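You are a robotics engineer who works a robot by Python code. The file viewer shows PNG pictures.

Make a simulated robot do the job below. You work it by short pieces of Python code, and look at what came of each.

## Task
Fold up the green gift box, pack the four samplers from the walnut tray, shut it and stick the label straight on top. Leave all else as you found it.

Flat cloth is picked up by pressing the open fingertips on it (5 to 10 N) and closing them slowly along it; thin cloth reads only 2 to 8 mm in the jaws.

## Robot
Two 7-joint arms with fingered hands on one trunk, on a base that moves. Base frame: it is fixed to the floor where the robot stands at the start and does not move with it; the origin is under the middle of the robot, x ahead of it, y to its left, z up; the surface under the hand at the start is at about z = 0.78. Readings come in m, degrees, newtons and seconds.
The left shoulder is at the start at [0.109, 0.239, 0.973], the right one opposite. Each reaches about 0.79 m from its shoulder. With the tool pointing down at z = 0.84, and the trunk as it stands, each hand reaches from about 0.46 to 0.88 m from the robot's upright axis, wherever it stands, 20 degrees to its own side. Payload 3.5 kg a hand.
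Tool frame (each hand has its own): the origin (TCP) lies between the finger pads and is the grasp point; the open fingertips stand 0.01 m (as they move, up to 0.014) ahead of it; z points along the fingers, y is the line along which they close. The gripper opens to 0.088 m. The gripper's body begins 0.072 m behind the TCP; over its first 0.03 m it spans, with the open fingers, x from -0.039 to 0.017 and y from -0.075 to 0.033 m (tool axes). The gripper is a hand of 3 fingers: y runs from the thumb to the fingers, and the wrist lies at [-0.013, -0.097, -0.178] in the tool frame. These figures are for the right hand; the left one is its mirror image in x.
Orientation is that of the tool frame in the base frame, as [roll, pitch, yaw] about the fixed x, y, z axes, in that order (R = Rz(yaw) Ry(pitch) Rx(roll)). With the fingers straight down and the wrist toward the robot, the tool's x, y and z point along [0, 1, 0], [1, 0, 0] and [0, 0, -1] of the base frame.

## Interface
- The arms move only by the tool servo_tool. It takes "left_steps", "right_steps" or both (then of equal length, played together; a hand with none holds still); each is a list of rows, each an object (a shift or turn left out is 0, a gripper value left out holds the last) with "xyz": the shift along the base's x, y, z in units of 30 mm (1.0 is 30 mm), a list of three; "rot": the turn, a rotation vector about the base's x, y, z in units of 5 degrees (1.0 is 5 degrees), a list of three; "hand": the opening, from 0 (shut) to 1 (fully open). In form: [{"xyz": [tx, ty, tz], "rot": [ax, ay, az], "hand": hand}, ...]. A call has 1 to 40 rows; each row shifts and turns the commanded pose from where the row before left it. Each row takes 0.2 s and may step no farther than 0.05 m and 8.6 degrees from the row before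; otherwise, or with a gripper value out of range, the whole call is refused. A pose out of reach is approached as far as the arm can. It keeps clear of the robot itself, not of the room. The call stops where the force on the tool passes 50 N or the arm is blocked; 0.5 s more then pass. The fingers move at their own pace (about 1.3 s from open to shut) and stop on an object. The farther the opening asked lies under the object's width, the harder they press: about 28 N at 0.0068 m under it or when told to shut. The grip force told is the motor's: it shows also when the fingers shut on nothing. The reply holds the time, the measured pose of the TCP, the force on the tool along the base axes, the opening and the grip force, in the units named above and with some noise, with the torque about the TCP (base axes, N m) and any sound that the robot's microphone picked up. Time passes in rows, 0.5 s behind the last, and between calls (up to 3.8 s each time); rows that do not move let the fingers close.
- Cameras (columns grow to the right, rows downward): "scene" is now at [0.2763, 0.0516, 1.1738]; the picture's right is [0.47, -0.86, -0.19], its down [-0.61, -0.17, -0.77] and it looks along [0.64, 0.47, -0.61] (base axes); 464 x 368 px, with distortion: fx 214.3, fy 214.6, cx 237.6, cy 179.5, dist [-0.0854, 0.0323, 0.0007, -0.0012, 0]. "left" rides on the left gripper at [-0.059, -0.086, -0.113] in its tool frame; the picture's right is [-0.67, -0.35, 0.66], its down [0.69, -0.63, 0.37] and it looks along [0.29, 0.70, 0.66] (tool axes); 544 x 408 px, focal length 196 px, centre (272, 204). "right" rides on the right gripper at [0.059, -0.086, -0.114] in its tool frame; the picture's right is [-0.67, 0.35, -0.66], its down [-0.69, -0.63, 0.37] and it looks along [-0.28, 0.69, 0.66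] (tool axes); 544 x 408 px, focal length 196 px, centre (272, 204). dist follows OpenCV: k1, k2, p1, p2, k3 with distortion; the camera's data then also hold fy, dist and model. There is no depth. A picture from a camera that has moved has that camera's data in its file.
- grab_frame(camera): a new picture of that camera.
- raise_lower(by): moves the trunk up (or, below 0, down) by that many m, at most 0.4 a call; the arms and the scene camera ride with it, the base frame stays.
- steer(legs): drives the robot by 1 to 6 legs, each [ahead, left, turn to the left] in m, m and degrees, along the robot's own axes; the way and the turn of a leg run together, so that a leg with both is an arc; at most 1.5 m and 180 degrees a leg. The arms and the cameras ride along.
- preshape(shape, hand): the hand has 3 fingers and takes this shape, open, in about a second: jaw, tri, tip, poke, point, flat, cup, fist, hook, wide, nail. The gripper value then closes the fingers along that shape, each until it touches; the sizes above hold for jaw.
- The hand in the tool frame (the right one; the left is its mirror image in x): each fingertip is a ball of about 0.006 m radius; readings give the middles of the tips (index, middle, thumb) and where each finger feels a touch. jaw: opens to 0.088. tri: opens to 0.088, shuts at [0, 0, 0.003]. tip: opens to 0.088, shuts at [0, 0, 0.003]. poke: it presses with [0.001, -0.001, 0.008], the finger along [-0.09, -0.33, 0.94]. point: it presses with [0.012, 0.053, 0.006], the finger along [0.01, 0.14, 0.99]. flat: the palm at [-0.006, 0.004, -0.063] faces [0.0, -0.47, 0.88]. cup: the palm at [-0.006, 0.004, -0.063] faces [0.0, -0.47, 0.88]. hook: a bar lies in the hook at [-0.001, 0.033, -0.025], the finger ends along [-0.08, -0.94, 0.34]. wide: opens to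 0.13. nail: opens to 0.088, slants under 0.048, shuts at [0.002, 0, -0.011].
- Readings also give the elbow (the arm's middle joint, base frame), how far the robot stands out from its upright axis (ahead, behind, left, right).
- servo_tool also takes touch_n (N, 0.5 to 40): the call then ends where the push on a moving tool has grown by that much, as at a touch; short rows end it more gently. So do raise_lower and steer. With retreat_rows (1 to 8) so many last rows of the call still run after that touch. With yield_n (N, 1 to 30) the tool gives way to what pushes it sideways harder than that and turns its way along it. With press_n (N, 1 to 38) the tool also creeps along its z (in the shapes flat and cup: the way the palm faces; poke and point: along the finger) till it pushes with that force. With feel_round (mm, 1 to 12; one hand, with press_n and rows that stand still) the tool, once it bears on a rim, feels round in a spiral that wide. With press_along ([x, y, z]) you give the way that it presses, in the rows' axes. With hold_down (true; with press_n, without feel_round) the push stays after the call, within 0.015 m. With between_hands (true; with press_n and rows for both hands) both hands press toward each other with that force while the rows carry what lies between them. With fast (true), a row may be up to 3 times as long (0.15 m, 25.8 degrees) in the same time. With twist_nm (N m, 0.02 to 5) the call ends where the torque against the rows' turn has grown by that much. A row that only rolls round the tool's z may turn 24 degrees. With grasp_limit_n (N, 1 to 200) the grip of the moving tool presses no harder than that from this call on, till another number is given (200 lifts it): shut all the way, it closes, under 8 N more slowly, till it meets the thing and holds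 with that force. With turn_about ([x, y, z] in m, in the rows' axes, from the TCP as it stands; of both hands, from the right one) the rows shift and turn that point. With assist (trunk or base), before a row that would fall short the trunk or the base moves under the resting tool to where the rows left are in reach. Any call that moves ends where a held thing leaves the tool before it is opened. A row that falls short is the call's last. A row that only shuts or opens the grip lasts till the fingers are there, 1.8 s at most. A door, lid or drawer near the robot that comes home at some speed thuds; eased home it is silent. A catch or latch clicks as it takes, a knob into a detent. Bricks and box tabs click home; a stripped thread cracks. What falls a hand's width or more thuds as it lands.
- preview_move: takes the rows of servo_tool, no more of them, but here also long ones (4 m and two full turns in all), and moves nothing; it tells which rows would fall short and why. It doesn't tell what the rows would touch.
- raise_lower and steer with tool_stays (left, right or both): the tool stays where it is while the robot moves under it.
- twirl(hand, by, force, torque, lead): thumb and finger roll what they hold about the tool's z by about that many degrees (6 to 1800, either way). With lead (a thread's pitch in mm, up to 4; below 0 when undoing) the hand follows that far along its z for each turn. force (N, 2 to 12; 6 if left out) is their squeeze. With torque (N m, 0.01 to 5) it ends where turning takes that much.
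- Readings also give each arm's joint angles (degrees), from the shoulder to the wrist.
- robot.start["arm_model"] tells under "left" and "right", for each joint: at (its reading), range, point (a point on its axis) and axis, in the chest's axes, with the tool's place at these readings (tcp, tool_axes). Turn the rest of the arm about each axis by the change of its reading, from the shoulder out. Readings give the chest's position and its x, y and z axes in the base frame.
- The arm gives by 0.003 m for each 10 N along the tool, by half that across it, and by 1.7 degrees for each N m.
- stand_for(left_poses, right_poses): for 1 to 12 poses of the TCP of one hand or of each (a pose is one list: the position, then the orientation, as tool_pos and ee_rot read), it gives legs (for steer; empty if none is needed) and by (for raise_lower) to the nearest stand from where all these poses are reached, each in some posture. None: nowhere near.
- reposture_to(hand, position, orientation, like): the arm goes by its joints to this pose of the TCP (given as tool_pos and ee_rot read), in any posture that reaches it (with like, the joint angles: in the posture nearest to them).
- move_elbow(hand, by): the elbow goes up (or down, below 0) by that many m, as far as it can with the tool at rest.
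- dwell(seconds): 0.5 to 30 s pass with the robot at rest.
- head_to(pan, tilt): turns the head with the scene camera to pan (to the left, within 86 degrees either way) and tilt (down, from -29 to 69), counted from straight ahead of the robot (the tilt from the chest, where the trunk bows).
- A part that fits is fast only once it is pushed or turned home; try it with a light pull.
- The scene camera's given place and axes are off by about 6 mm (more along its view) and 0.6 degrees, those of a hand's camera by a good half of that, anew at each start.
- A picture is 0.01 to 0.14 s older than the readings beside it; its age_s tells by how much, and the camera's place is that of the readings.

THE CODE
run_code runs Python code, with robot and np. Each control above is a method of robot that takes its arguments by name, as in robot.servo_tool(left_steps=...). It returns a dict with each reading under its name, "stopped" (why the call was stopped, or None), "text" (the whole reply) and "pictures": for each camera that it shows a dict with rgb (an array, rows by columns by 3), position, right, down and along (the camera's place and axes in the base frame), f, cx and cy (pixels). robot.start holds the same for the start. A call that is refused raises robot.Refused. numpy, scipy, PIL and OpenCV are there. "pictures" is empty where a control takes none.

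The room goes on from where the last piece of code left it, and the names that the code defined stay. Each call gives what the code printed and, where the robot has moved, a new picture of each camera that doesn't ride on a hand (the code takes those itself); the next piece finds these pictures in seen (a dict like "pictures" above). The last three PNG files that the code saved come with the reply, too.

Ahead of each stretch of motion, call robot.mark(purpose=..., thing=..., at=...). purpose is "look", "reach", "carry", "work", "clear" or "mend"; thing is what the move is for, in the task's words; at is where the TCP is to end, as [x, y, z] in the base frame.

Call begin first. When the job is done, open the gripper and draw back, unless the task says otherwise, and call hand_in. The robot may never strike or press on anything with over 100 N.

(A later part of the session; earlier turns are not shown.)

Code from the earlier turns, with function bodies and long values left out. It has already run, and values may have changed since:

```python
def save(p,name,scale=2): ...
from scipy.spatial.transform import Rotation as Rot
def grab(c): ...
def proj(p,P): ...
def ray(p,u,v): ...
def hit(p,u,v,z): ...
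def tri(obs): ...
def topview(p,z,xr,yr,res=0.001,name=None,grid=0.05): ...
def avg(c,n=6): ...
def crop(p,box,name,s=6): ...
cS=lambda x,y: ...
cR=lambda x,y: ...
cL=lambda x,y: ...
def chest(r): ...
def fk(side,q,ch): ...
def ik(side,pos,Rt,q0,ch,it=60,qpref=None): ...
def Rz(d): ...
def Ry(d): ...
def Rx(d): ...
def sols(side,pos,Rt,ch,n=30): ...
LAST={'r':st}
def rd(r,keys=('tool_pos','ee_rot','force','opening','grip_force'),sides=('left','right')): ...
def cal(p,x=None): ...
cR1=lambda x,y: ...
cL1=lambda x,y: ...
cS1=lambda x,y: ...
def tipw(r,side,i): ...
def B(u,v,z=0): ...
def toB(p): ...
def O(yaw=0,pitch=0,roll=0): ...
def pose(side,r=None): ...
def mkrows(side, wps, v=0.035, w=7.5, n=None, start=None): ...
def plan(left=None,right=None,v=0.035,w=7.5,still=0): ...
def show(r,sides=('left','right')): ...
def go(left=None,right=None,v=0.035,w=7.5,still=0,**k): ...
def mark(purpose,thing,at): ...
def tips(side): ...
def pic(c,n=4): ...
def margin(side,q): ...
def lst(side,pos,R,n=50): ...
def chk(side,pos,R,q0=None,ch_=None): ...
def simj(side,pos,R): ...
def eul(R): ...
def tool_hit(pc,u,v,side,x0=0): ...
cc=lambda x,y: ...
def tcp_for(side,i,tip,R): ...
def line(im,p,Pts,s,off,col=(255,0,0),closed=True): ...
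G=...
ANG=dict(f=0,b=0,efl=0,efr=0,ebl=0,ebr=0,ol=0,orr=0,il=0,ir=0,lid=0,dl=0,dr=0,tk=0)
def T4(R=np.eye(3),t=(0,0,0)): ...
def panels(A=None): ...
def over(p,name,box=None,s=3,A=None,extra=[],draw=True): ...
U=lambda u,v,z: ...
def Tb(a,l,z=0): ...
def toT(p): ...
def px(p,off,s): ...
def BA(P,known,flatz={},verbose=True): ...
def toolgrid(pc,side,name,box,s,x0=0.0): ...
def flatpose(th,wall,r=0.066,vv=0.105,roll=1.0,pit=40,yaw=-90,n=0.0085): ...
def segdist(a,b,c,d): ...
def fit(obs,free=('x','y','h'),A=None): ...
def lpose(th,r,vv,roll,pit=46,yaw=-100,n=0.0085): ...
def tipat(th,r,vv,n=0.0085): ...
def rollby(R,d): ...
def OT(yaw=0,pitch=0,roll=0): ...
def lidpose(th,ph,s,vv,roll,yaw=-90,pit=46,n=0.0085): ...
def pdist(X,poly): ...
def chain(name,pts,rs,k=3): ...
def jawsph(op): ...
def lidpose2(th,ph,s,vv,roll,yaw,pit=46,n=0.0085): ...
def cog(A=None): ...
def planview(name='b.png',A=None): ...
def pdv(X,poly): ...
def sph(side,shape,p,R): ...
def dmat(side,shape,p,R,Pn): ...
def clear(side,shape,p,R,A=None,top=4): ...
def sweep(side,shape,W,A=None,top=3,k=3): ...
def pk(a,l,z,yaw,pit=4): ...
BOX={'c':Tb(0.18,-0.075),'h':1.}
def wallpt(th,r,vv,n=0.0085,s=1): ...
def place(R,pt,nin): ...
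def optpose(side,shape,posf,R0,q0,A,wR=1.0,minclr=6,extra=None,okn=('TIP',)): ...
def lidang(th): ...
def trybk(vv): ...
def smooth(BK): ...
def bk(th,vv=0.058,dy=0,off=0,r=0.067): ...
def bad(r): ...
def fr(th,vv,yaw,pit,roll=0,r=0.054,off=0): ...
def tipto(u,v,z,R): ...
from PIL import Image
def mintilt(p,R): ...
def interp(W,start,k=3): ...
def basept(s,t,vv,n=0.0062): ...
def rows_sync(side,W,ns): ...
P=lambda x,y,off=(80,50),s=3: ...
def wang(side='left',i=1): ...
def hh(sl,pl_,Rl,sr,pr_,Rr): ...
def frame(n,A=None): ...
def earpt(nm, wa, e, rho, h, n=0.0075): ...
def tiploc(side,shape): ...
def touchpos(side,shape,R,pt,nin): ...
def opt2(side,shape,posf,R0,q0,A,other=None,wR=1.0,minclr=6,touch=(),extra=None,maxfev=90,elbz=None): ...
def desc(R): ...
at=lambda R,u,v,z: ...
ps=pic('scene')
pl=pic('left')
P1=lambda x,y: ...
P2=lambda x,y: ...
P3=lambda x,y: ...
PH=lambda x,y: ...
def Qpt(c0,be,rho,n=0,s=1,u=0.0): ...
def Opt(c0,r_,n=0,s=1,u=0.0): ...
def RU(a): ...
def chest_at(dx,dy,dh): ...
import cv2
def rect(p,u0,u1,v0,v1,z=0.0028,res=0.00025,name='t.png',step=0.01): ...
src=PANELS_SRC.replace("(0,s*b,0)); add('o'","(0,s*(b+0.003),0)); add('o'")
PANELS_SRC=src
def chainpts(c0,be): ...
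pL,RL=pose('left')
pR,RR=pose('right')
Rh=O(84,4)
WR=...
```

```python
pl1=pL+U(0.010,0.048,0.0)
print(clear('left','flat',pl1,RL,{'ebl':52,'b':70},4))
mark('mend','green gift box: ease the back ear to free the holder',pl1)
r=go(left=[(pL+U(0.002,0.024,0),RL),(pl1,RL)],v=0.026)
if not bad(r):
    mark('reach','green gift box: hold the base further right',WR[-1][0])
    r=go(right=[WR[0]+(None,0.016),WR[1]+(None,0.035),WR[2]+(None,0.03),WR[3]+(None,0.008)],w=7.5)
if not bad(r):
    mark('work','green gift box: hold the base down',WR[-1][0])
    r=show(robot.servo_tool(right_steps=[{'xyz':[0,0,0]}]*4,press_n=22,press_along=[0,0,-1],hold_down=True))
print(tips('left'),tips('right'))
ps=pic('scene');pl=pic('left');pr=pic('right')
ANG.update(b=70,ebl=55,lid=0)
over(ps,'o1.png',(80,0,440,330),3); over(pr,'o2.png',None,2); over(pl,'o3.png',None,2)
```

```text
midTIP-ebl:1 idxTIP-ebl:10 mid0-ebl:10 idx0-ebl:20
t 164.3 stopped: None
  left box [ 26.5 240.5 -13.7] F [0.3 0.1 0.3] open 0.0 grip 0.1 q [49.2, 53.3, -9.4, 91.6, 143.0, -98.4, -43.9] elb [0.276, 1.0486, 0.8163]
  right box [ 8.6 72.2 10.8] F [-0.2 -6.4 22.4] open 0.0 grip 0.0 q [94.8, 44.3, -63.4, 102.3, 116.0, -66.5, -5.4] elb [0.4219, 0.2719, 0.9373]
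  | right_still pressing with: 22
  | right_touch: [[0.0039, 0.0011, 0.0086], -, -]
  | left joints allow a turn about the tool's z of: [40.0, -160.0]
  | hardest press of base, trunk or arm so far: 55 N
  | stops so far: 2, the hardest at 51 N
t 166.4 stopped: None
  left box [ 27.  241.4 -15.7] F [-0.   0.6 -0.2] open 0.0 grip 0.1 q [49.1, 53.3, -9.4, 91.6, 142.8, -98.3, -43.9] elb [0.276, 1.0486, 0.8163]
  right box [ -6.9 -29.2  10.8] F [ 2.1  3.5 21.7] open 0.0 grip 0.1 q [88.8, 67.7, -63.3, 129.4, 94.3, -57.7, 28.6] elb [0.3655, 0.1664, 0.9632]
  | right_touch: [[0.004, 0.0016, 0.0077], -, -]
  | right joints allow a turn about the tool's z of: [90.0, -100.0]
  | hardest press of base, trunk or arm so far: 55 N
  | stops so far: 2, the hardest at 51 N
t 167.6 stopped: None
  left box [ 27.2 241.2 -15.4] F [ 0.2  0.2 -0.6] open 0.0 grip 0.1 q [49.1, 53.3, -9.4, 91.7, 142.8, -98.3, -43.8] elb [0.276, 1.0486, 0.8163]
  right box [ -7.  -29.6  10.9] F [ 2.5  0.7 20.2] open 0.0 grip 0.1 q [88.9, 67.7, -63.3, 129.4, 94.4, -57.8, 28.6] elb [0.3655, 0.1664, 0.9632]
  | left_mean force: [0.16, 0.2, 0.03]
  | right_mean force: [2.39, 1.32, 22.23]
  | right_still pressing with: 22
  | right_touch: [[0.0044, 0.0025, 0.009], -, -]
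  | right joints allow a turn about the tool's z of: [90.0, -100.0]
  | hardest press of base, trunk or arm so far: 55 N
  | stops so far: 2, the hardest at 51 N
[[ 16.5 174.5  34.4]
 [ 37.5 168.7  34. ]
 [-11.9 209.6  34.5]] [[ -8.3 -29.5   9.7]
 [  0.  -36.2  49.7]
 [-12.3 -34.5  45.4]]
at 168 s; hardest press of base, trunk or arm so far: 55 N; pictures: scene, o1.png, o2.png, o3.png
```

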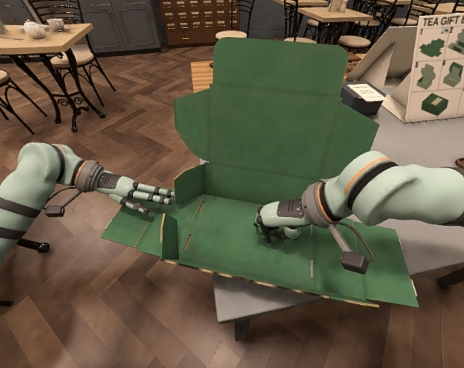

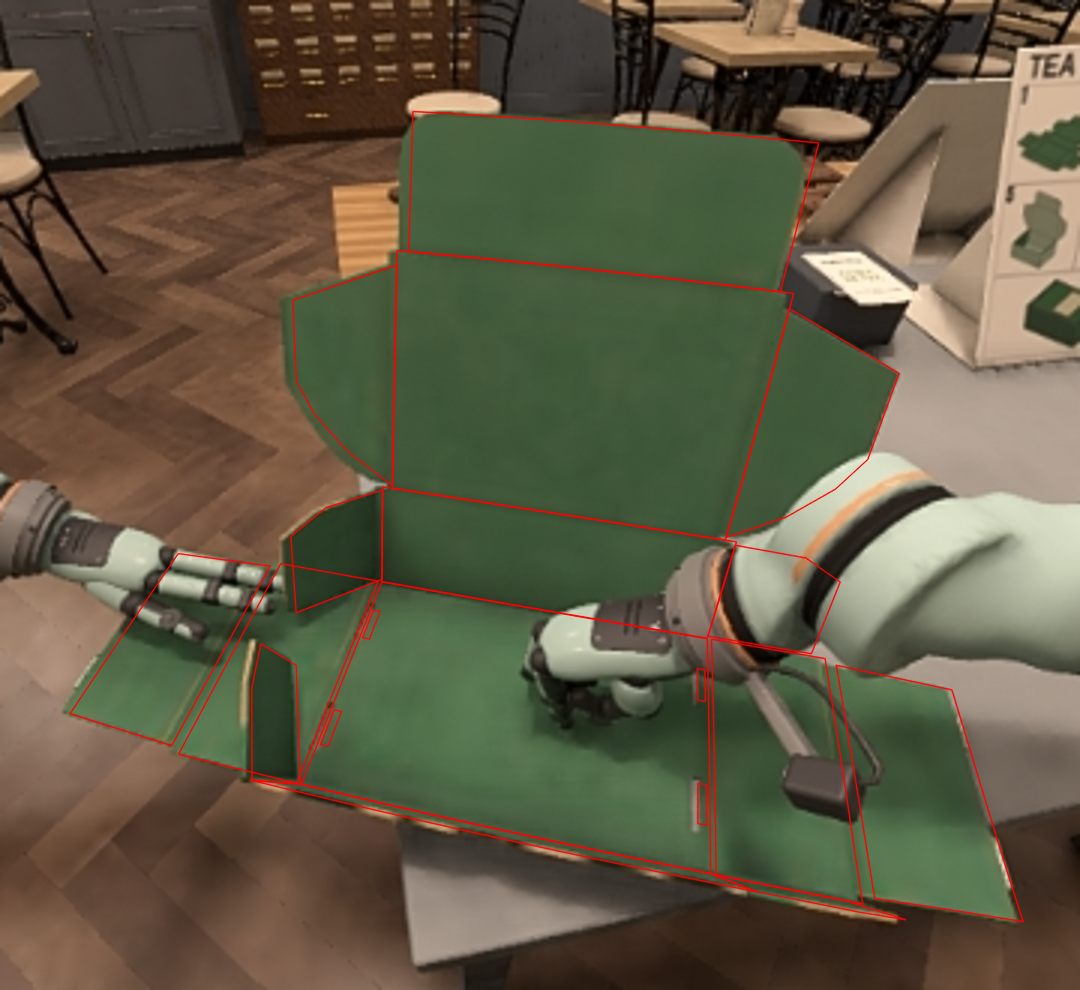

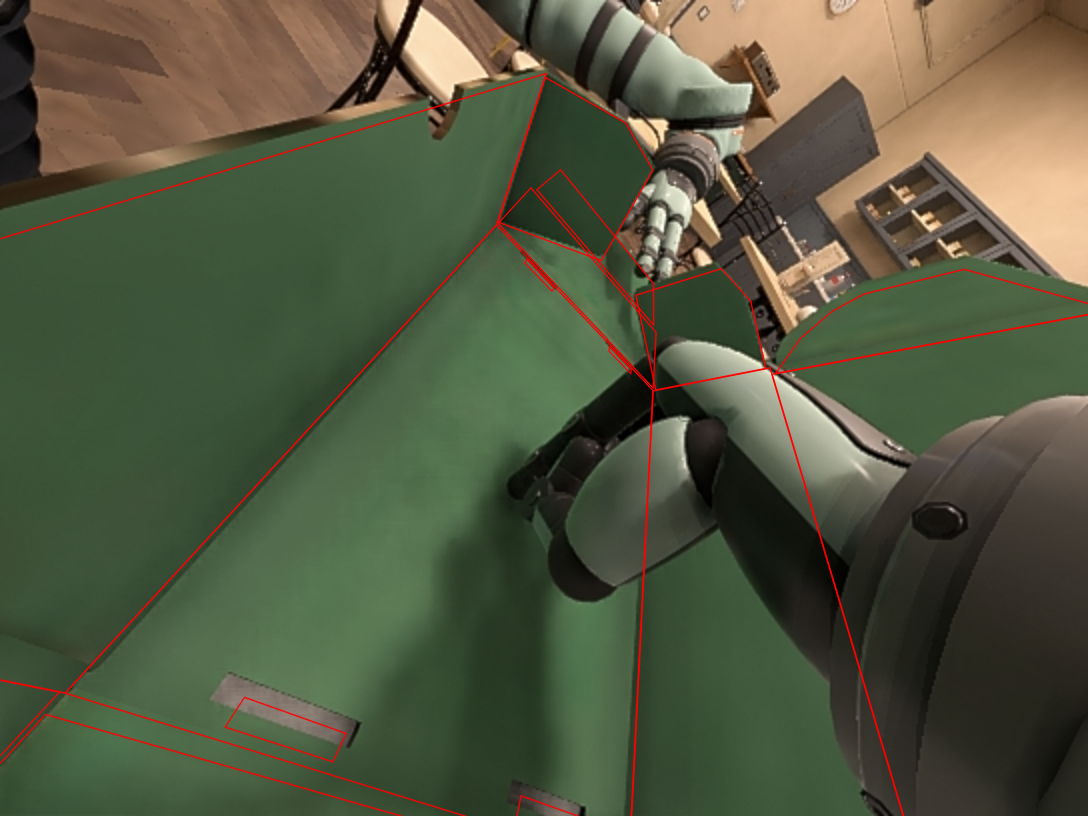

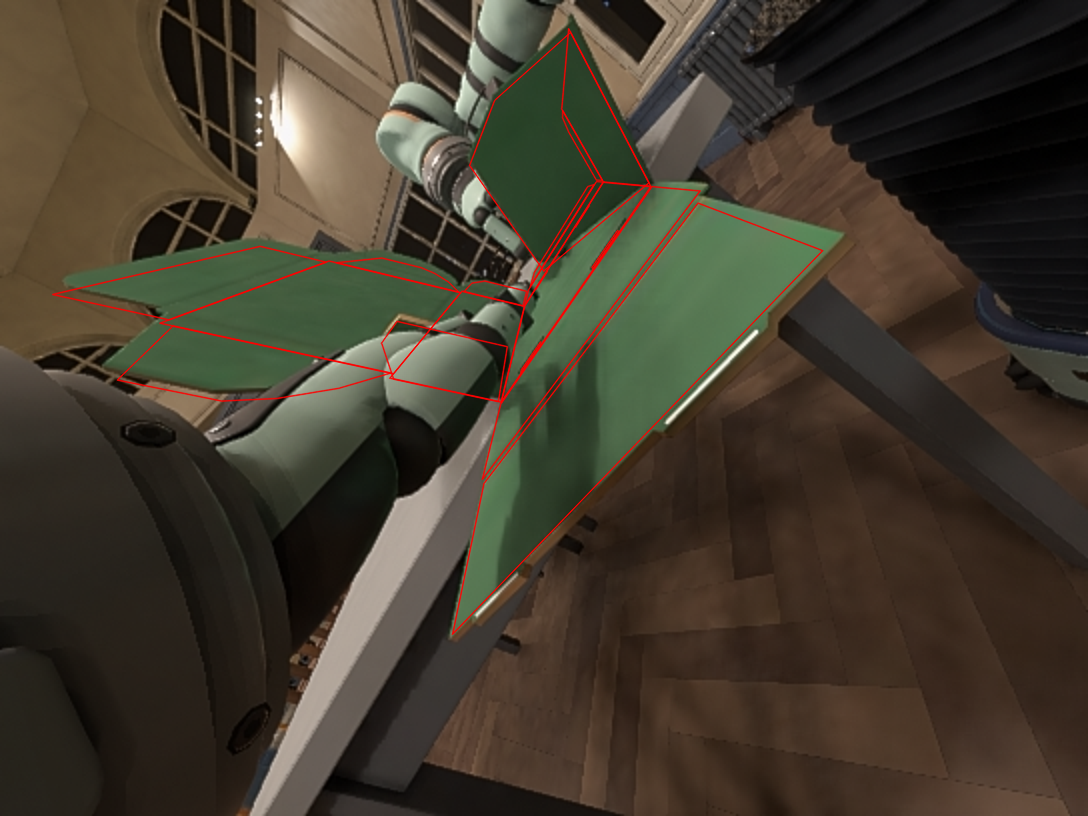

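```python
P1=lambda x,y:P(x,y,(80,0),3)
obs=[(ps,*P1(64,712),'il',1),(ps,*P1(1018,920),'ir',1),(ps,*P1(948,688),'ir',2),(ps,*P1(378,581),'base',2),(ps,*P1(391,252),'lid',2),(ps,*P1(790,294),'lid',1),(ps,*P1(284,540),'ebl',2),(ps,*P1(250,642),'efl',2),(ps,*P1(247,779),'f',2),
 (pr,*PH(498,222),'base',1),(pr,*PH(547,70),'f',2),(pr,*PH(653,170),'efl',2),(pr,*PH(722,265),'ebl',2),(pr,*PH(92,670),'base',0),(pl,*PH(568,15),'f',2),(pl,*PH(468,165),'efl',2),(pl,*PH(843,232),'il',1),(pl,*PH(452,638),'il',2),(pl,*PH(707,183),'ol',1),(pl,*PH(104,370),'dl',4),(pl,*PH(398,315),'ebl',2)]
fit(obs,('x','y','h','f','b','lid','efl','ebl','ol'))
pL,RL=pose('left'); pR,RR=pose('right')
Rk=Rz(5)@RL
WB=[];AB=[]
for wa,e_ in [(74,62),(79,85),(80,103),(80,120),(80,135)]:
    pt,nin=earpt('ebl',wa,e_,0.05,0.032); WB.append((touchpos('left','flat',Rk,pt,nin),Rk)); AB.append({'b':wa,'ebl':e_})
def Rj(pit,gam,s=1): return O(-90*s,pit)@Ry(-gam*s)
print(desc(Rj(68,30)))
Wo=[(WB[2][0]+U(0,0.004,0),Rk),(WB[0][0]+U(0,0.012,0.004),Rk),(B(-0.025,0.300,0.004),Rj(45,15)),(B(-0.040,0.335,0.006),Rj(62,30))]
sweep('left','flat',WB+Wo,AB+[{'ebl':100,'b':78},{'ebl':73},{'ebl':73},{'ebl':73}],3,1)
print(robot.preview_move(**plan(left=WB+Wo,v=0.025))['text'][:300])
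```

```text
{'x': 464.8, 'y': 585.5, 'h': -11.0, 'f': 70.5, 'b': 69.6, 'lid': 3.3, 'efl': 71.6, 'ebl': 57.8, 'ol': 0.4} res [1.2 1.7 1.6 1.3 2.8 1.3 1.1 1.6 1.5 2.  0.4 1.6 2.2 5.3 4.1 0.4 0.8 1.8 1.  0.2 1.2]
z[-0.5  -0.8  -0.32] y[ 0.   -0.37  0.93]
0 1.0 [ 51  51 -10  92 136 -93 -41] e0.000 elb [0.05 0.4  0.03] idxTIP-ebl:2 midTIP-ebl:6 idx0-ebl:10
1 1.0 [ 47  51  -9 100 134 -89 -39] e0.000 elb [0.03 0.41 0.02] midTIP-ebl:1 idxTIP-ebl:4 mid0-ebl:13
2 1.0 [ 46  51 -10 103 131 -87 -37] e0.000 elb [0.03 0.41 0.02] midTIP-ebl:1 thbTIP-efl:5 idxTIP-ebl:10
3 1.0 [ 47  49 -11 104 129 -86 -36] e0.000 elb [0.03 0.4  0.02] thbTIP-efl:-1 midTIP-ebl:1 thb0-efl:4
4 1.0 [ 49  48 -13 103 127 -85 -35] e0.000 elb [0.04 0.39 0.01] thb0-efl:1 midTIP-ebl:1 thbTIP-efl:11
5 1.0 [ 46  51 -10 102 132 -88 -37] e0.000 elb [0.03 0.41 0.02] midTIP-ebl:3 thbTIP-efl:9 idxTIP-ebl:11
6 1.0 [ 51  52 -10  91 138 -94 -41] e0.000 elb [0.05 0.4  0.04] idxTIP-ebl:22 midTIP-ebl:23 idx0-ebl:31
7 1.0 [ 113   78 -101   54  162 -152  -27] e0.430 elb [0.09 0.41 0.27] mid1-il:59 thb0-il:61 thbTIP-il:61
8 1.0 [ 168   58 -145   50  162 -158  -10] e0.702 elb [0.03 0.3  0.45] mid0-il:77 mid1-il:78 midTIP-il:81
left hand would fall short: row 14, 15, 16, 17, 18, 19 (row 14: joint 5 at its end (1 is at the shoulder); short by 0.006 m and 2.0 degrees; no clear posture reaches the last pose from here; it does with the base 0.1 m ahead and 0.0 to the left; it does with the tool turned by [14.0, -22.0, 14.0] de
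at 168 s; hardest press of base, trunk or arm so far: 55 N; pictures: scene
```

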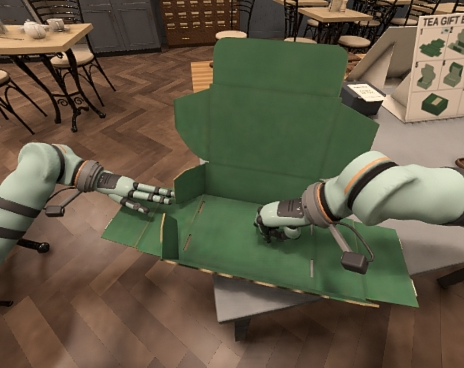

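```python
def Rj(pit,gam,s=1): return O(-90*s,pit)@Ry(gam*s)
print(desc(Rj(68,30)))
WB=[];AB=[]
for wa,e_,yw in [(74,62,0),(79,85,-3),(80,103,-7),(80,120,-10),(80,135,-10)]:
    Rk=Rz(yw)@RL; pt,nin=earpt('ebl',wa,e_,0.048,0.032); WB.append((touchpos('left','flat',Rk,pt,nin),Rk)); AB.append({'b':wa,'ebl':e_})
Wo=[(WB[2][0]+U(0,0.004,0),WB[2][1]),(WB[0][0]+U(0,0.012,0.004),RL),(B(-0.010,0.300,0.002),Rj(45,18)),(B(-0.038,0.330,0.010),Rj(62,33))]
sweep('left','flat',WB+Wo,AB+[{'ebl':100,'b':78},{'ebl':73},{'ebl':73},{'ebl':73}],3,1)
print(robot.preview_move(**plan(left=WB+Wo,v=0.025))['text'][:300])
print(clear('left',1.0,*Wo[-1],{'ebl':73}))
q=np.array([30,34,14,86,162,-96,-51.])
for gam in (30,36,42):
  for pit in (60,68,76):
    R=Rj(pit,gam);p=Qpt(0,0,0.06,u=-0.005); q1,e=ik('left',p,R,q,chest(LAST['r'])); print(gam,pit,np.round(q1),round(e,3))
```

```text
z[ 0.5  -0.8  -0.32] y[ 0.   -0.37  0.93]
0 1.0 [ 55  50 -13  87 141 -98 -43] e0.000 elb [0.06 0.39 0.04] idxTIP-ebl:2 midTIP-ebl:4 idx0-ebl:10
1 1.0 [ 53  50 -13  91 142 -98 -43] e0.000 elb [0.05 0.39 0.03] midTIP-ebl:2 idxTIP-ebl:7 mid0-ebl:13
2 1.0 [  56   49  -15   90  143 -101  -43] e0.000 elb [0.06 0.38 0.03] midTIP-ebl:1 mid0-ebl:13 idxTIP-ebl:14
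3 1.0 [  59   47  -18   87  144 -103  -44] e0.000 elb [0.07 0.37 0.04] midTIP-ebl:1 mid0-ebl:12 thbTIP-efl:13
4 1.0 [  60   45  -19   86  143 -102  -43] e0.000 elb [0.08 0.36 0.03] midTIP-ebl:1 mid0-ebl:10 thbTIP-efl:16
5 1.0 [  56   49  -15   89  144 -101  -43] e0.000 elb [0.06 0.38 0.04] midTIP-ebl:3 idxTIP-ebl:15 mid0-ebl:15
6 1.0 [  55   51  -12   85  143 -100  -44] e0.000 elb [0.06 0.39 0.04] midTIP-ebl:21 idxTIP-ebl:22 mid0-ebl:31
7 1.0 [  37   46   11   84  162 -112  -49] e0.001 elb [-0.01  0.42 -0.01] thb0-il:41 thbTIP-il:43 thb1-il:50
8 1.0 [  31   28   35   87  162 -118  -44] e0.007 elb [-0.05  0.36 -0.07] thbTIP-il:61 thb0-il:63 thb1-il:74
every row is in reach
left fingertips at the last pose, as now bent (base frame): [[0.466, 0.891, 0.868], [0.486, 0.89, 0.876], [0.439, 0.915, 0.84]]
idxTIP-il:46 midTIP-il:52 idx0-il:52 mid0-il:59
30 60 [ 30.  33.  17.  91. 157. -98. -59.] 0.0
30 68 [ 30.  30.  18.  88. 162. -99. -59.] 0.0
30 76 [  32.   20.   27.   85.  162. -107.  -51.] 0.001
36 60 [ 27.  30.  20.  95. 153. -93. -63.] 0.0
36 68 [ 27.  27.  20.  92. 158. -94. -63.] 0.0
36 76 [ 27.  24.  21.  89. 162. -94. -63.] 0.0
42 60 [ 25.  27.  22.  99. 149. -89. -67.] 0.0
42 68 [ 25.  24.  23.  96. 153. -89. -67.] 0.0
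42 76 [ 25.  21.  23.  94. 158. -89. -67.] 0.0
at 168 s; hardest press of base, trunk or arm so far: 55 N; pictures: scene
```

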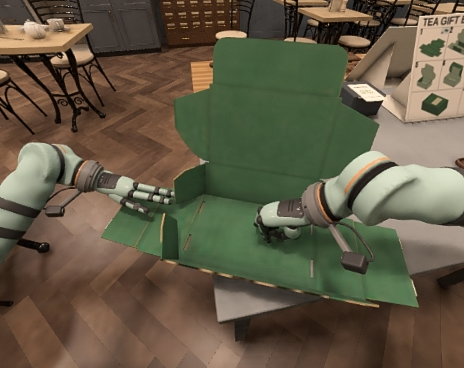

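```python
Wo=[(WB[2][0]+U(0,0.004,0),WB[2][1]),(WB[0][0]+U(0,0.012,0.004),RL),(B(-0.008,0.285,0.000),Rj(45,20)),(B(-0.036,0.310,0.010),Rj(62,36))]
mark('work','green gift box: fold the left back ear in',WB[-1][0])
r=go(left=WB,v=0.02)
print(tips('left'))
if not bad(r):
    ps=pic('scene'); over(ps,'o1.png',(130,120,300,280),6,{'b':80,'ebl':135})
    mark('reach','green gift box: edge of the left side flap',Wo[-1][0])
    r=go(left=Wo,v=0.035)
if not bad(r):
    r=show(robot.preshape(shape='jaw',hand='left'))
print(tips('left'),tips('right'))
ps=pic('scene');pl=pic('left');pr=pic('right')
ANG.update(ebl=73)
over(pr,'o2.png',None,2); over(pl,'o3.png',None,2)
```

```text
t 169.5 stopped: None
  left box [ 48.8 159.9 -11.9] F [-1.3  0.8 -0.1] open 0.0806 grip 0.0 q [59.5, 45.5, -18.6, 88.0, 142.1, -101.0, -43.0] elb [0.3222, 1.0, 0.8162]
  right box [ -5.3 -33.3  11.4] F [ 1.4 -0.1 22.4] open 0.0 grip 0.0 q [88.9, 67.7, -63.3, 129.4, 94.4, -57.7, 28.5] elb [0.3655, 0.1664, 0.9632]
  | left_touch: [-, [0.0097, 0.0908, -0.0109], -]
  | right_still pressing with: 22
  | right_touch: [[0.004, 0.0032, 0.0078], -, -]
  | left joints allow a turn about the tool's z of: [40.0, -160.0]
  | hardest press of base, trunk or arm so far: 55 N
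  | stops so far: 2, the hardest at 51 N
[[ 26.7  96.7  37.8]
 [ 42.1  85.9  39.6]
 [  4.6 136.   38. ]]
t 172.2 stopped: None
  left box [-36.2 312.2  10.8] F [-0.  -0.3  0. ] open 0.0001 grip 0.0 q [23.3, 34.8, 24.9, 93.1, 163.0, -99.2, -60.5] elb [0.1574, 1.0103, 0.7205]
  right box [ -6.6 -35.1  11.7] F [ 0.3 -4.6 20.2] open 0.0 grip 0.1 q [88.9, 67.8, -63.3, 129.3, 94.7, -57.8, 28.2] elb [0.3656, 0.1646, 0.9631]
  | right_still pressing with: 22
  | right_touch: [[0.0041, 0.0034, 0.009], -, -]
  | left joints allow a turn about the tool's z of: [10.0, -80.0]
  | hardest press of base, trunk or arm so far: 55 N
  | stops so far: 2, the hardest at 51 N
t 173.1 stopped: None
  left box [-37.  311.6  10.3] F [1.5 0.1 0.7] open 0.082 grip 0.0 q [23.4, 34.7, 24.8, 93.1, 162.8, -99.0, -60.5] elb [0.1571, 1.0098, 0.7212]
  right box [ -6.8 -35.1  11.7] F [ 0.3 -5.7 20.9] open 0.0 grip 0.1 q [88.9, 67.8, -63.3, 129.3, 94.7, -57.8, 28.2] elb [0.3656, 0.1646, 0.9631]
  | right_still pressing with: 22
  | right_touch: [[0.0042, 0.0038, 0.0096], -, -]
  | hardest press of base, trunk or arm so far: 55 N
  | stops so far: 2, the hardest at 51 N
[[-39.6 284.3  53.2]
 [-27.6 288.6  58.3]
 [-42.  325.8 -31.3]] [[ -8.8 -33.7   8.9]
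 [  0.1 -41.7  50.6]
 [-12.2 -39.9  46.2]]
at 174 s; hardest press of base, trunk or arm so far: 55 N; pictures: scene, o1.png, o2.png, o3.png
```

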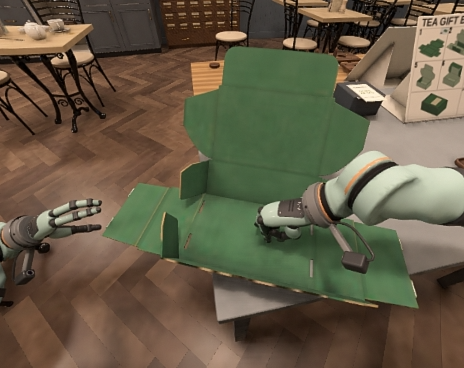

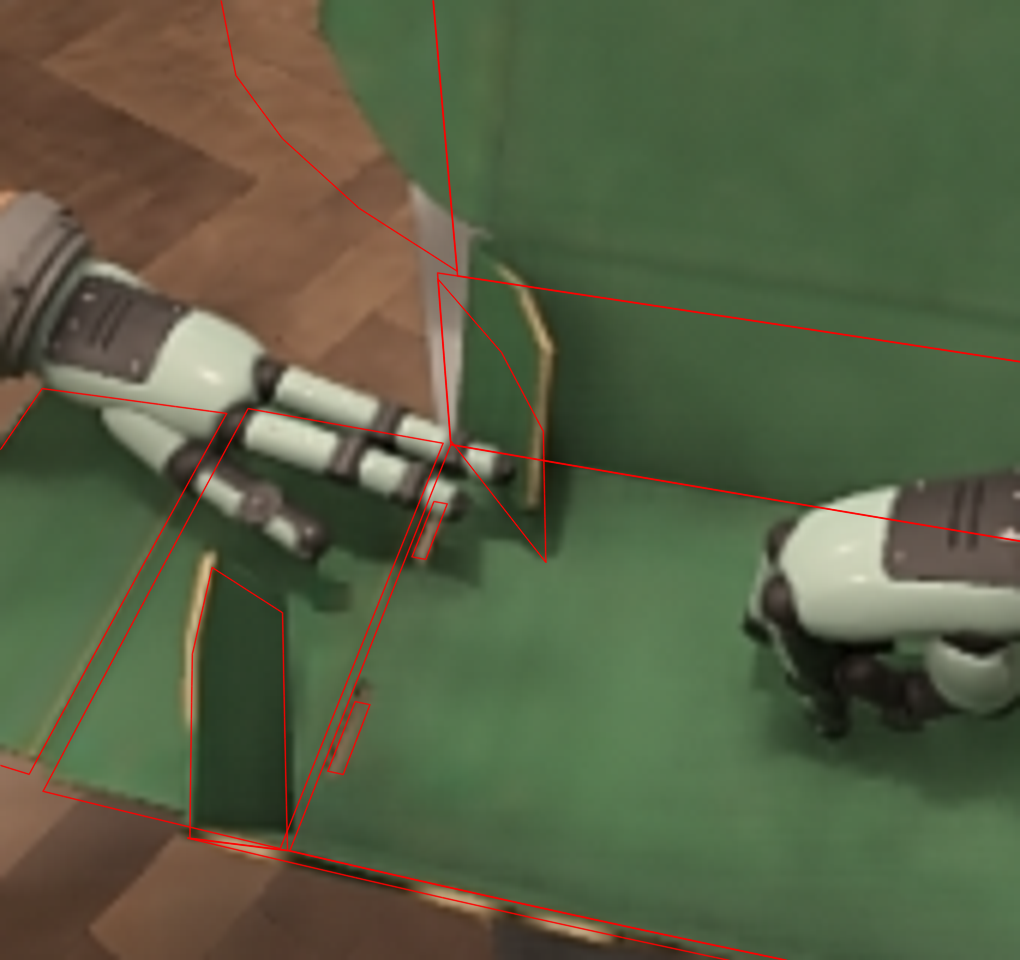

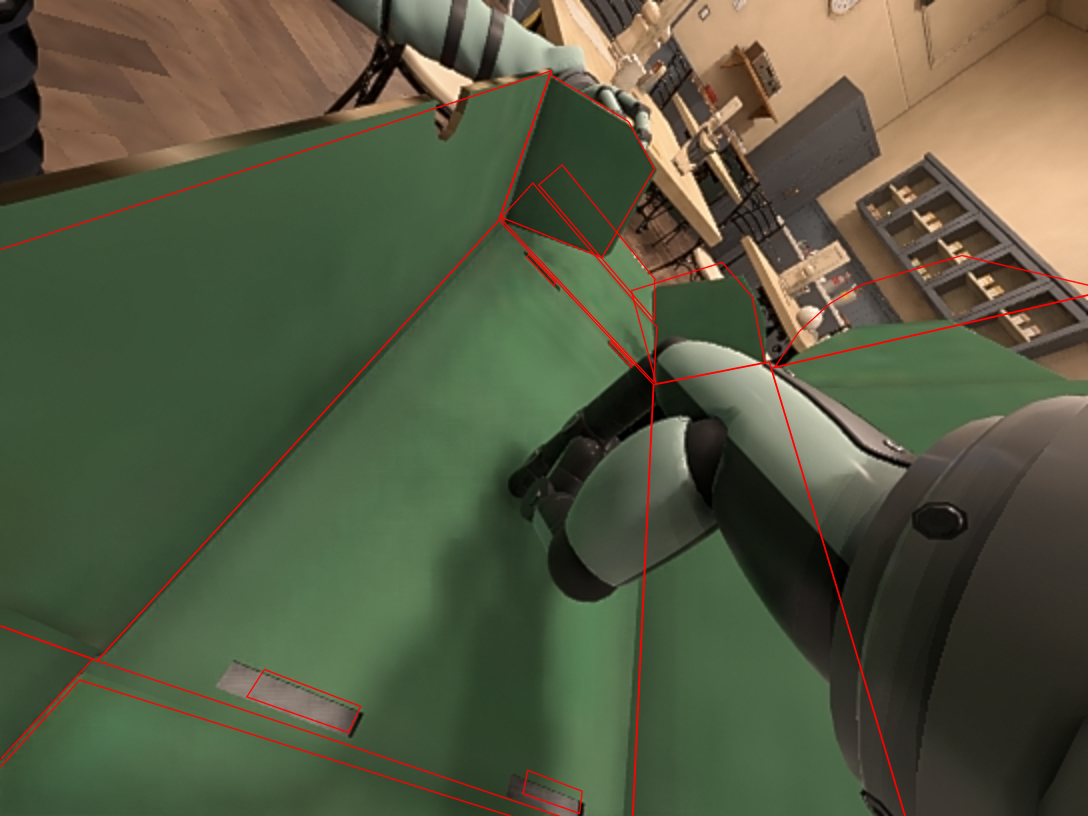

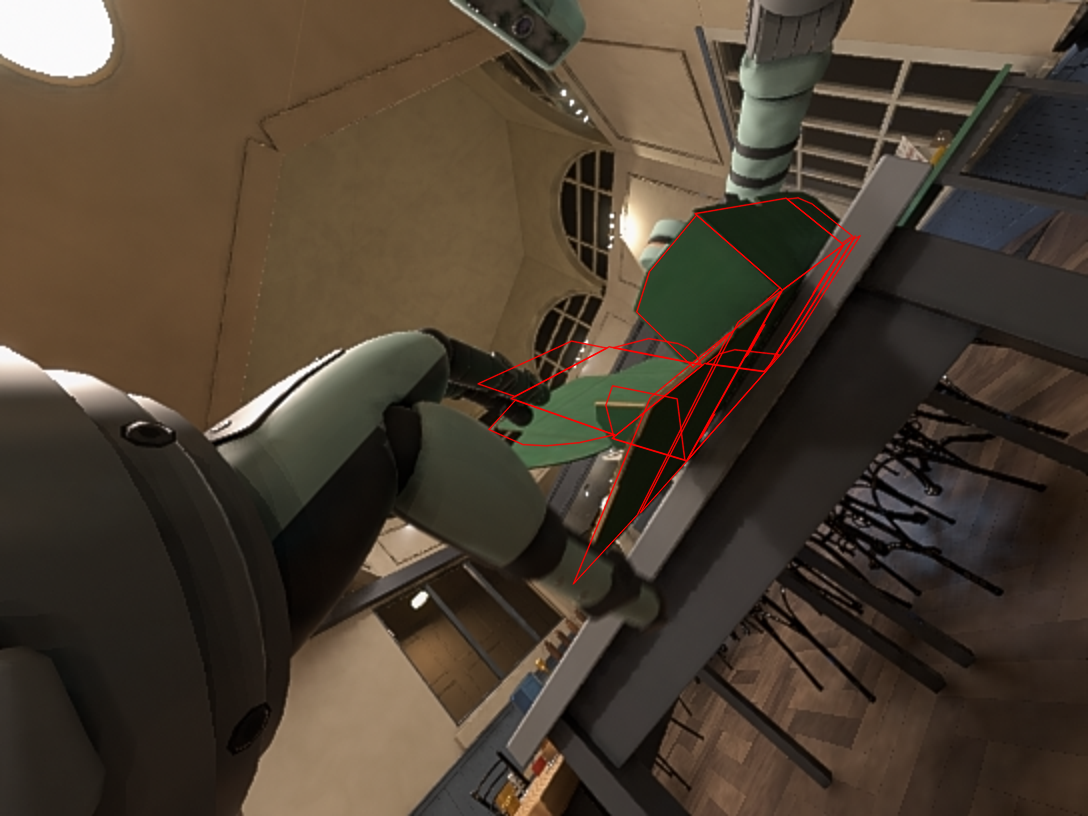

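```python
over(ps,'o1.png',(150,30,380,230),5,draw=False); over(pr,'o2.png',(290,100,544,230),4,draw=False); over(pl,'o3.png',(220,150,400,280),6,draw=False)
```

```text
at 174 s; hardest press of base, trunk or arm so far: 55 N; pictures: o1.png, o2.png, o3.png
```

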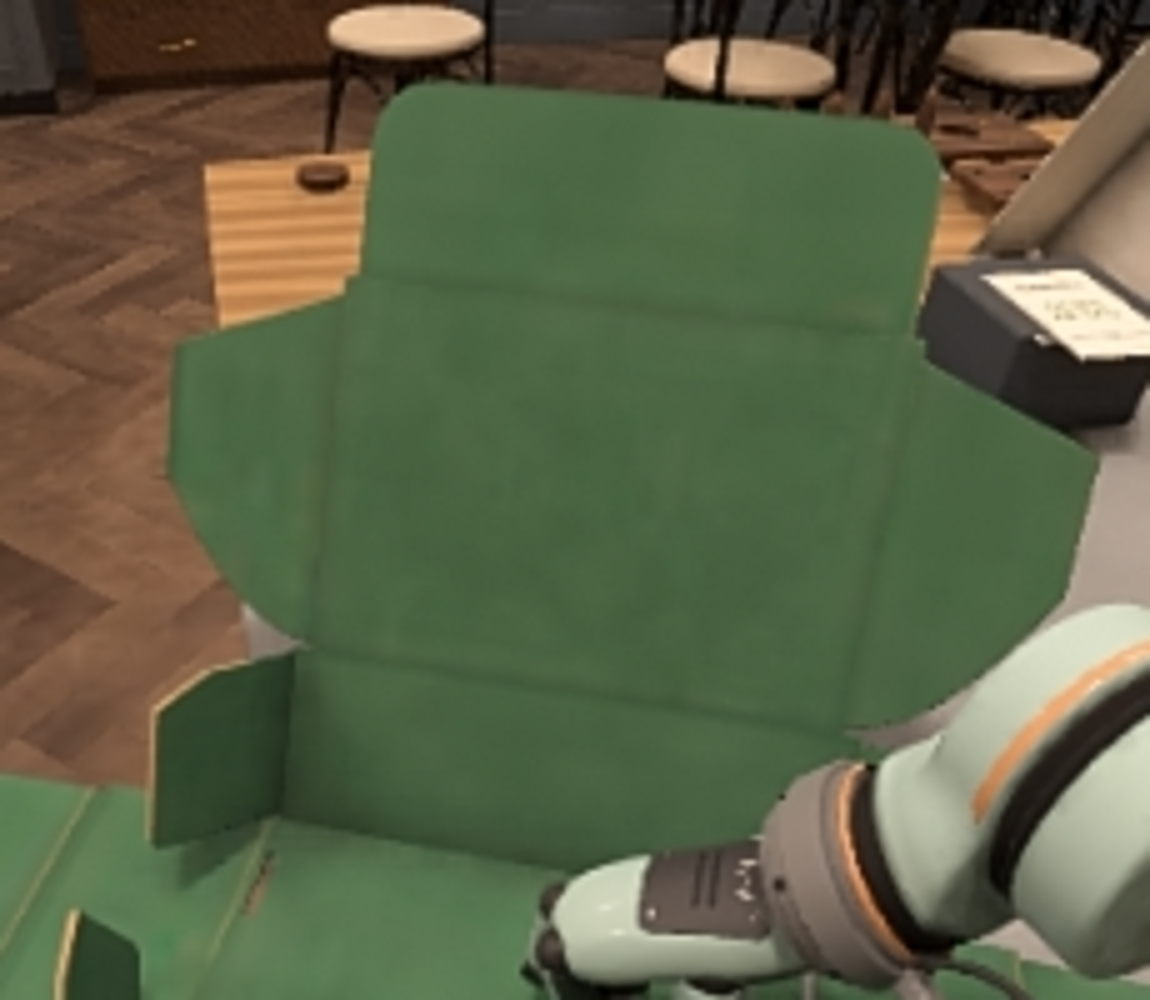

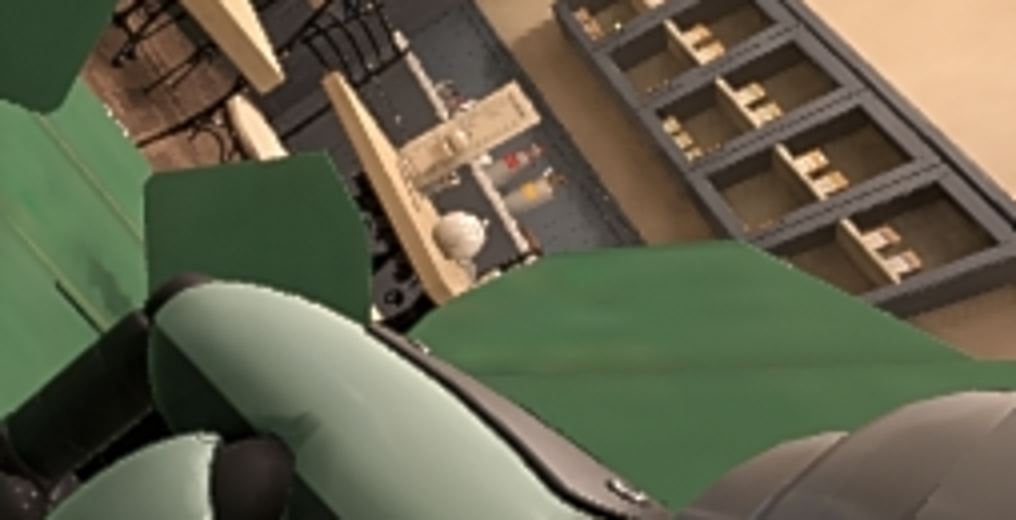

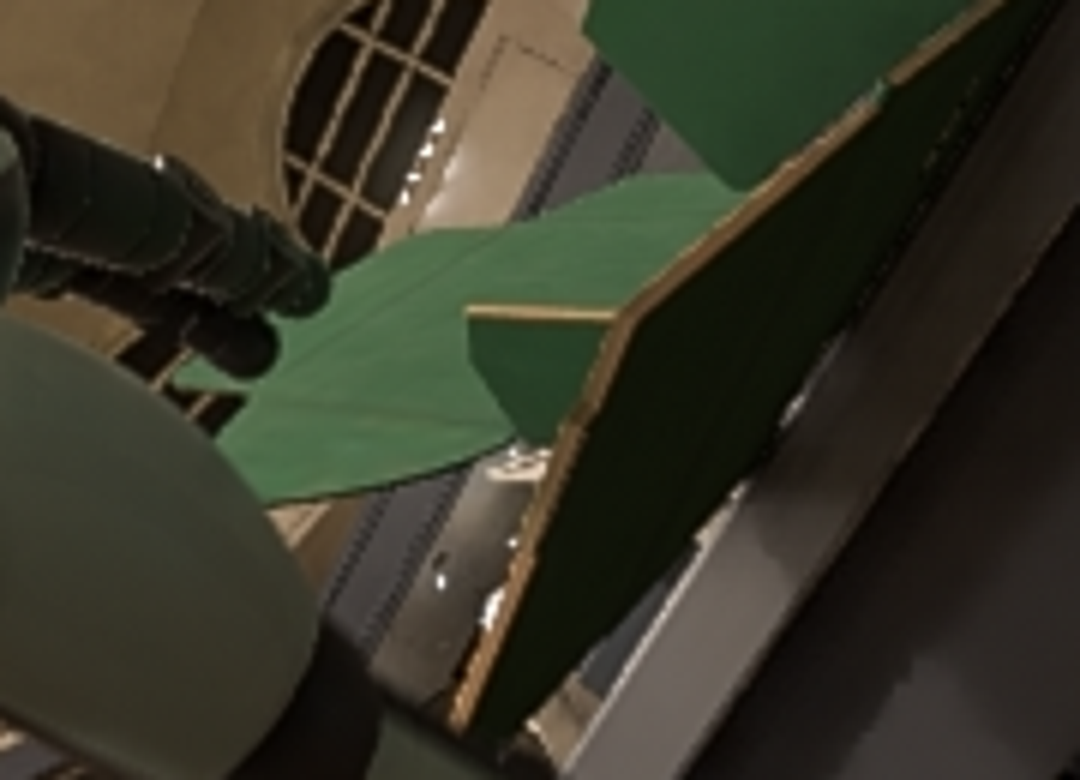

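```python
P1=lambda x,y:P(x,y,(150,30),5);P2=lambda x,y:P(x,y,(290,100),4);P3=lambda x,y:P(x,y,(220,150),6)
obs=[(ps,*P1(347,278),'lid',2),(ps,*P1(923,342),'lid',1),(ps,*P1(296,652),'b',2),(ps,*P1(153,712),'ebl',2),(ps,*P1(152,845),'ebl',1),(ps,*P1(178,347),'dl',4),(ps,*P1(1100,460),'dr',4),
(pr,*P2(328,152),'ebl',2),(pr,*P2(147,175),'ebl',1),(pr,*P2(737,238),'dl',4),(pl,*P3(468,310),'ebl',2),(pl,*P3(625,315),'il',1)]
fit(obs,('b','lid','ebl'))
over(ps,'o1.png',(80,0,440,330),3)
```

```text
{'b': 57.1, 'lid': 1.0, 'ebl': 66.0} res [3.2 1.8 2.2 1.  1.3 2.3 4.  1.  1.8 3.7 0.7 4.6]
at 174 s; hardest press of base, trunk or arm so far: 55 N; pictures: o1.png
```

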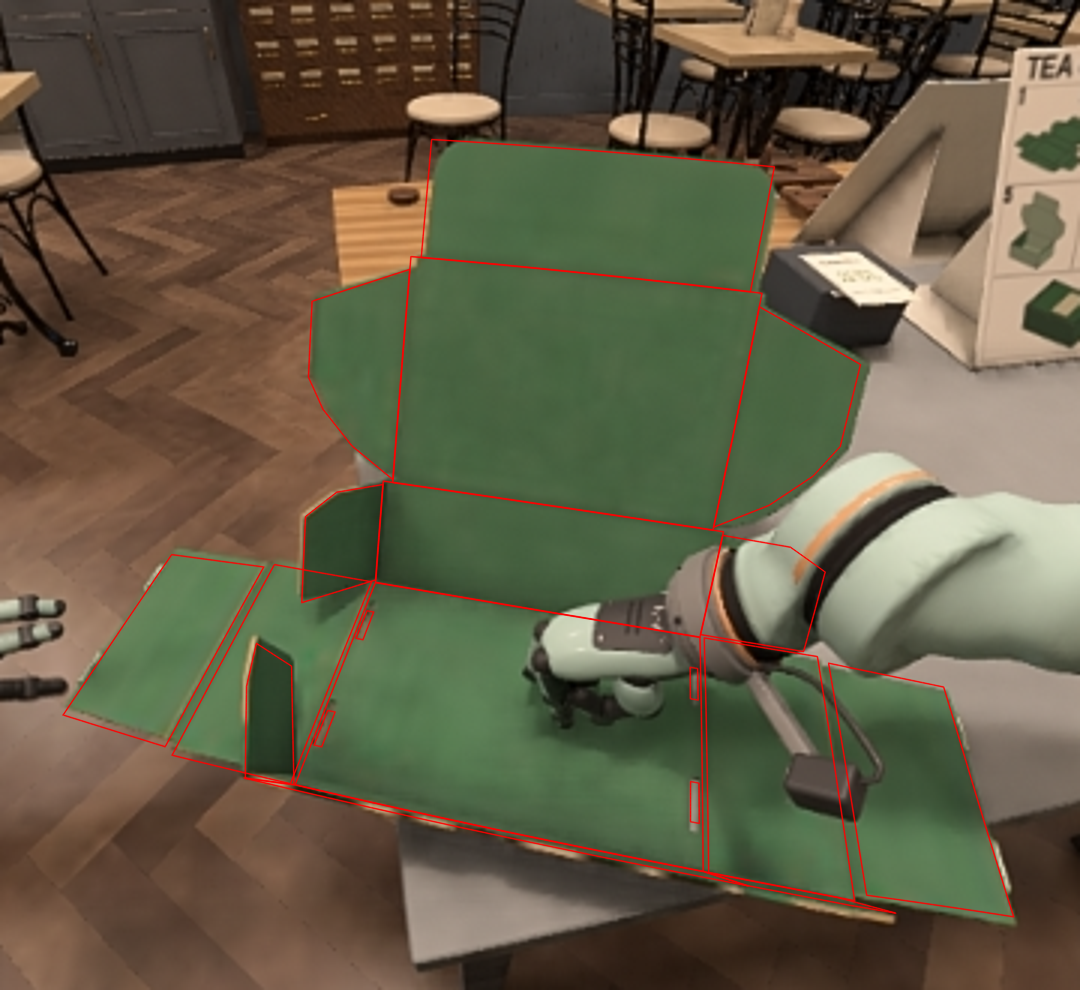

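```python
P0=lambda x,y:P(x,y,(80,0),3)
obs+= [(ps,*P0(63,713),'il',1),(ps,*P0(174,549),'il',2),(ps,*P0(1017,923),'ir',1),(ps,*P0(947,688),'ir',2),(ps,*P0(378,581),'base',2),(ps,*P0(245,776),'f',2),(ps,*P0(253,637),'efl',2),(pr,*PH(501,219),'base',1),(pr,*PH(549,70),'f',2),(pr,*PH(93,652),'base',0)]
fit(obs,('x','y','h','b','lid','ebl','f'))
GP=[(0,0,66,36),(3,16,58,36),(5,42,40,35),(5,74,15,34),(4,100,-5,32),(4,118,-18,30),(14,110,-20,30),(26,100,-21,30),(50,80,-24,30),(66,66,-25,30),(78,56,-26,30)]
W1=[];A1=[]
for c0,be,pit,gam in GP:
    R=Rj(pit,gam); W1.append((Qpt(c0,be,0.060,u=-0.006)-R@[0,0,0.003],R)); A1.append({'ol':c0,'il':be})
q=np.array(LAST['r']['left_joint angles']); ch_=chest(LAST['r'])
for (p,R),A in zip(W1,A1):
    q,e=ik('left',p,R,q,ch_); Pn=panels(A); nm,out=dmat('left',0.0,p,R,Pn); out.pop('il')
    k=min(out,key=lambda k:out[k].min())
    print(A,np.round(toB(p)*1000),np.round(q).astype(int),'e%.3f'%e,k,nm[out[k].argmin()],round(out[k].min()),'ears-il',np.round([pdv(Pn[n],Pn['il']).min()*1000 for n in('efl','ebl')]),hh(0.0,p,R,'poke',*pose('right')))
print(robot.preview_move(**plan(left=W1,v=0.02))['text'][:300])
```

```text
{'x': 465.0, 'y': 585.0, 'h': -11.8, 'b': 58.8, 'lid': -0.3, 'ebl': 64.9, 'f': 69.0} res [2.1 1.4 1.6 1.  1.  1.  1.3 0.1 0.9 1.1 0.6 1.8 2.  0.  1.3 0.9 0.9 1.4 1.1 0.9 0.3 1. ]
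{'ol': 0, 'il': 0} [ -8. 268.   3.] [ 28  28  20  91 158 -95 -63] e0.000 ol idxTIP 56 ears-il [71. 68.] idxTIP~idx1:265
{'ol': 3, 'il': 16} [ -8. 265.  28.] [ 29  33  20  98 152 -92 -60] e0.000 ol idxTIP 56 ears-il [68. 65.] idxTIP~idx1:259
{'ol': 5, 'il': 42} [ -8. 247.  57.] [ 32  42  17 108 141 -89 -53] e0.000 ol idxTIP 57 ears-il [67. 62.] idx0~midroot:239
{'ol': 5, 'il': 74} [ -8. 216.  75.] [ 41  55   7 120 126 -88 -40] e0.000 efl idx1 52 ears-il [65. 59.] mid1~midroot:196
{'ol': 4, 'il': 100} [ -8. 188.  74.] [ 56  63 -11 126 116 -93 -25] e0.000 efl idx1 16 ears-il [44. 36.] mid1~midroot:157
{'ol': 4, 'il': 118} [ -7. 169.  67.] [  71   64  -27  129  112 -101  -13] e0.000 efl idx1 -2 ears-il [21. 16.] midroot~idxroot:129
{'ol': 14, 'il': 110} [ -8. 165.  79.] [  75   64  -30  129  114 -103  -10] e0.000 efl idx1 6 ears-il [18.  9.] mid1~idxroot:126
{'ol': 26, 'il': 100} [ -7. 157.  94.] [  80   63  -32  128  116 -105   -7] e0.000 efl idx0 15 ears-il [19. 10.] mid1~midroot:121
{'ol': 50, 'il': 80} [ -8. 132. 117.] [  90   60  -38  127  119 -110    1] e0.000 efl idxTIP 34 ears-il [15.  6.] mid1~midroot:104
{'ol': 66, 'il': 66} [ -7. 110. 127.] [  96   57  -41  126  120 -111    5] e0.000 efl idxTIP 50 ears-il [7. 2.] mid1~midroot:91
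{'ol': 78, 'il': 56} [ -8.  92. 130.] [  99   54  -44  125  120 -113    9] e0.000 ol thbTIP 58 ears-il [2. 7.] mid1~midroot:78
every row is in reach
left fingertips at the last pose, as now bent (base frame): [[0.465, 0.635, 0.885], [0.477, 0.63, 0.891], [0.487, 0.721, 0.932]]
at 176 s; hardest press of base, trunk or arm so far: 55 N; pictures: scene
```

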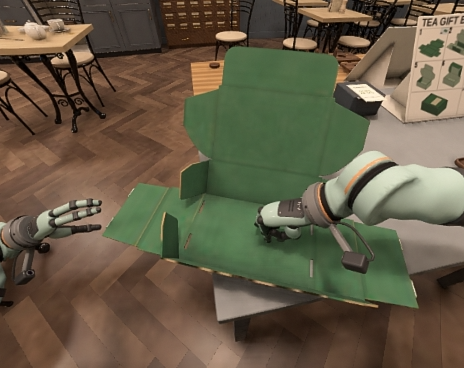

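```python
GP=[(0,0,66,36),(3,16,58,36),(5,42,40,35),(5,74,17,33),(4,100,0,30),(4,117,-10,28),(14,109,-13,28),(26,100,-17,28),(50,80,-23,29),(66,66,-25,30),(78,56,-26,30)]
UP=0.008
W1=[];A1=[]
for c0,be,pit,gam in GP:
    R=Rj(pit,gam); W1.append((Qpt(c0,be,0.060,u=UP)-R@[0,0,0.003],R)); A1.append({'ol':c0,'il':be})
q=np.array(LAST['r']['left_joint angles'])
for (p,R),A in list(zip(W1,A1)):
    q,e=ik('left',p,R,q,ch_); nm,out=dmat('left',0.0,p,R,panels(A)); out.pop('il'); k=min(out,key=lambda k:out[k].min())
    print(A,np.round(q).astype(int),'e%.3f'%e,k,nm[out[k].argmin()],round(out[k].min()))
print(robot.preview_move(**plan(left=W1,v=0.02))['text'][:100])
p0,R0=W1[0]
mark('reach','green gift box: edge of the left inner wall',p0)
r=go(left=[(p0+U(-0.012,0.020,0.003),Rj(65,36),0.55),(p0,R0,0.35)],v=0.02)
if not bad(r):
    pl=pic('left'); over(pl,'o3.png',(180,120,420,340),4)
    r=show(robot.servo_tool(left_steps=[{'hand':0.0}],grasp_limit_n=15))
print(tips('left'),tips('right'))
ps=pic('scene');pl=pic('left')
over(ps,'o1.png',(20,150,260,310),4); over(pl,'o2.png',(180,120,420,340),4)
```

```text
{'ol': 0, 'il': 0} [ 30  29  19  88 157 -95 -63] e0.000 ol idxTIP 56
{'ol': 3, 'il': 16} [ 31  33  19  95 151 -92 -60] e0.000 ol idxTIP 56
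{'ol': 5, 'il': 42} [ 34  42  15 105 140 -89 -53] e0.000 ol idxTIP 57
{'ol': 5, 'il': 74} [ 43  54   5 116 127 -88 -41] e0.000 efl idx1 56
{'ol': 4, 'il': 100} [ 56  61 -10 121 119 -92 -28] e0.000 efl idx1 26
{'ol': 4, 'il': 117} [ 67  62 -22 123 115 -98 -18] e0.000 efl idx1 12
{'ol': 14, 'il': 109} [  72   62  -25  123  116 -100  -14] e0.000 efl idx1 19
{'ol': 26, 'il': 100} [  79   62  -30  123  117 -104   -9] e0.000 efl idx0 27
{'ol': 50, 'il': 80} [  90   59  -38  123  119 -110   -1] e0.000 efl idxTIP 44
{'ol': 66, 'il': 66} [  95   56  -41  123  119 -112    3] e0.000 efl idxTIP 58
{'ol': 78, 'il': 56} [  99   53  -44  122  119 -113    7] e0.000 ol thbTIP 58
every row is in reach
left fingertips at the last pose, as now bent (base frame): [[0.479, 0.633, 0.
t 179.1 stopped: None
  left box [  7.1 268.1   2.6] F [ 0.1 -1.7  0.5] open 0.0342 grip 0.0 q [30.1, 28.3, 19.8, 89.9, 156.5, -94.6, -63.0] elb [0.1937, 0.9782, 0.7053]
  right box [ -6.6 -34.6  11.7] F [ 1.4 -5.4 21.3] open 0.0 grip 0.0 q [88.9, 67.8, -63.3, 129.3, 94.7, -57.8, 28.3] elb [0.3656, 0.1646, 0.9631]
  | right_still pressing with: 22
  | right_touch: [[0.0041, 0.0039, 0.0088], -, -]
  | left joints allow a turn about the tool's z of: [30.0, -70.0]
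  | hardest press of base, trunk or arm so far: 55 N
  | stops so far: 2, the hardest at 51 N
t 181.6 stopped: None
  left box [  6.4 267.9   4.9] F [1.5 0.8 0.8] open 0.0001 grip 14.5 q [29.9, 28.3, 19.8, 90.1, 156.6, -94.4, -62.7] elb [0.1923, 0.9782, 0.7034]
  right box [ -6.7 -34.6  11.7] F [-1.1 -4.1 22.5] open 0.0 grip 0.1 q [88.9, 67.8, -63.3, 129.4, 94.7, -57.8, 28.3] elb [0.3656, 0.1646, 0.9631]
  | left_mean force: [0.36, 0.04, 0.3]
  | left_touch: [[-0.0046, 0.0023, 0.0042], [0.0071, -0.0002, 0.0067], [0.0017, -0.0035, 0.0015]]
  | right_mean force: [-0.78, -4.39, 20.93]
  | right_still pressing with: 22
  | right_touch: [[0.0038, 0.004, 0.0092], -, -]
  | left joints allow a turn about the tool's z of: [30.0, -70.0]
  | hardest press of base, trunk or arm so far: 55 N
  | stops so far: 2, the hardest at 51 N
[[  5.5 261.5   7.1]
 [ 15.1 269.1   8.8]
 [  7.3 269.3  -1.9]] [[ -8.7 -33.2   8.9]
 [  0.3 -41.1  50.6]
 [-12.  -39.4  46.2]]
at 182 s; hardest press of base, trunk or arm so far: 55 N; pictures: scene, o3.png, o1.png, o2.png
```

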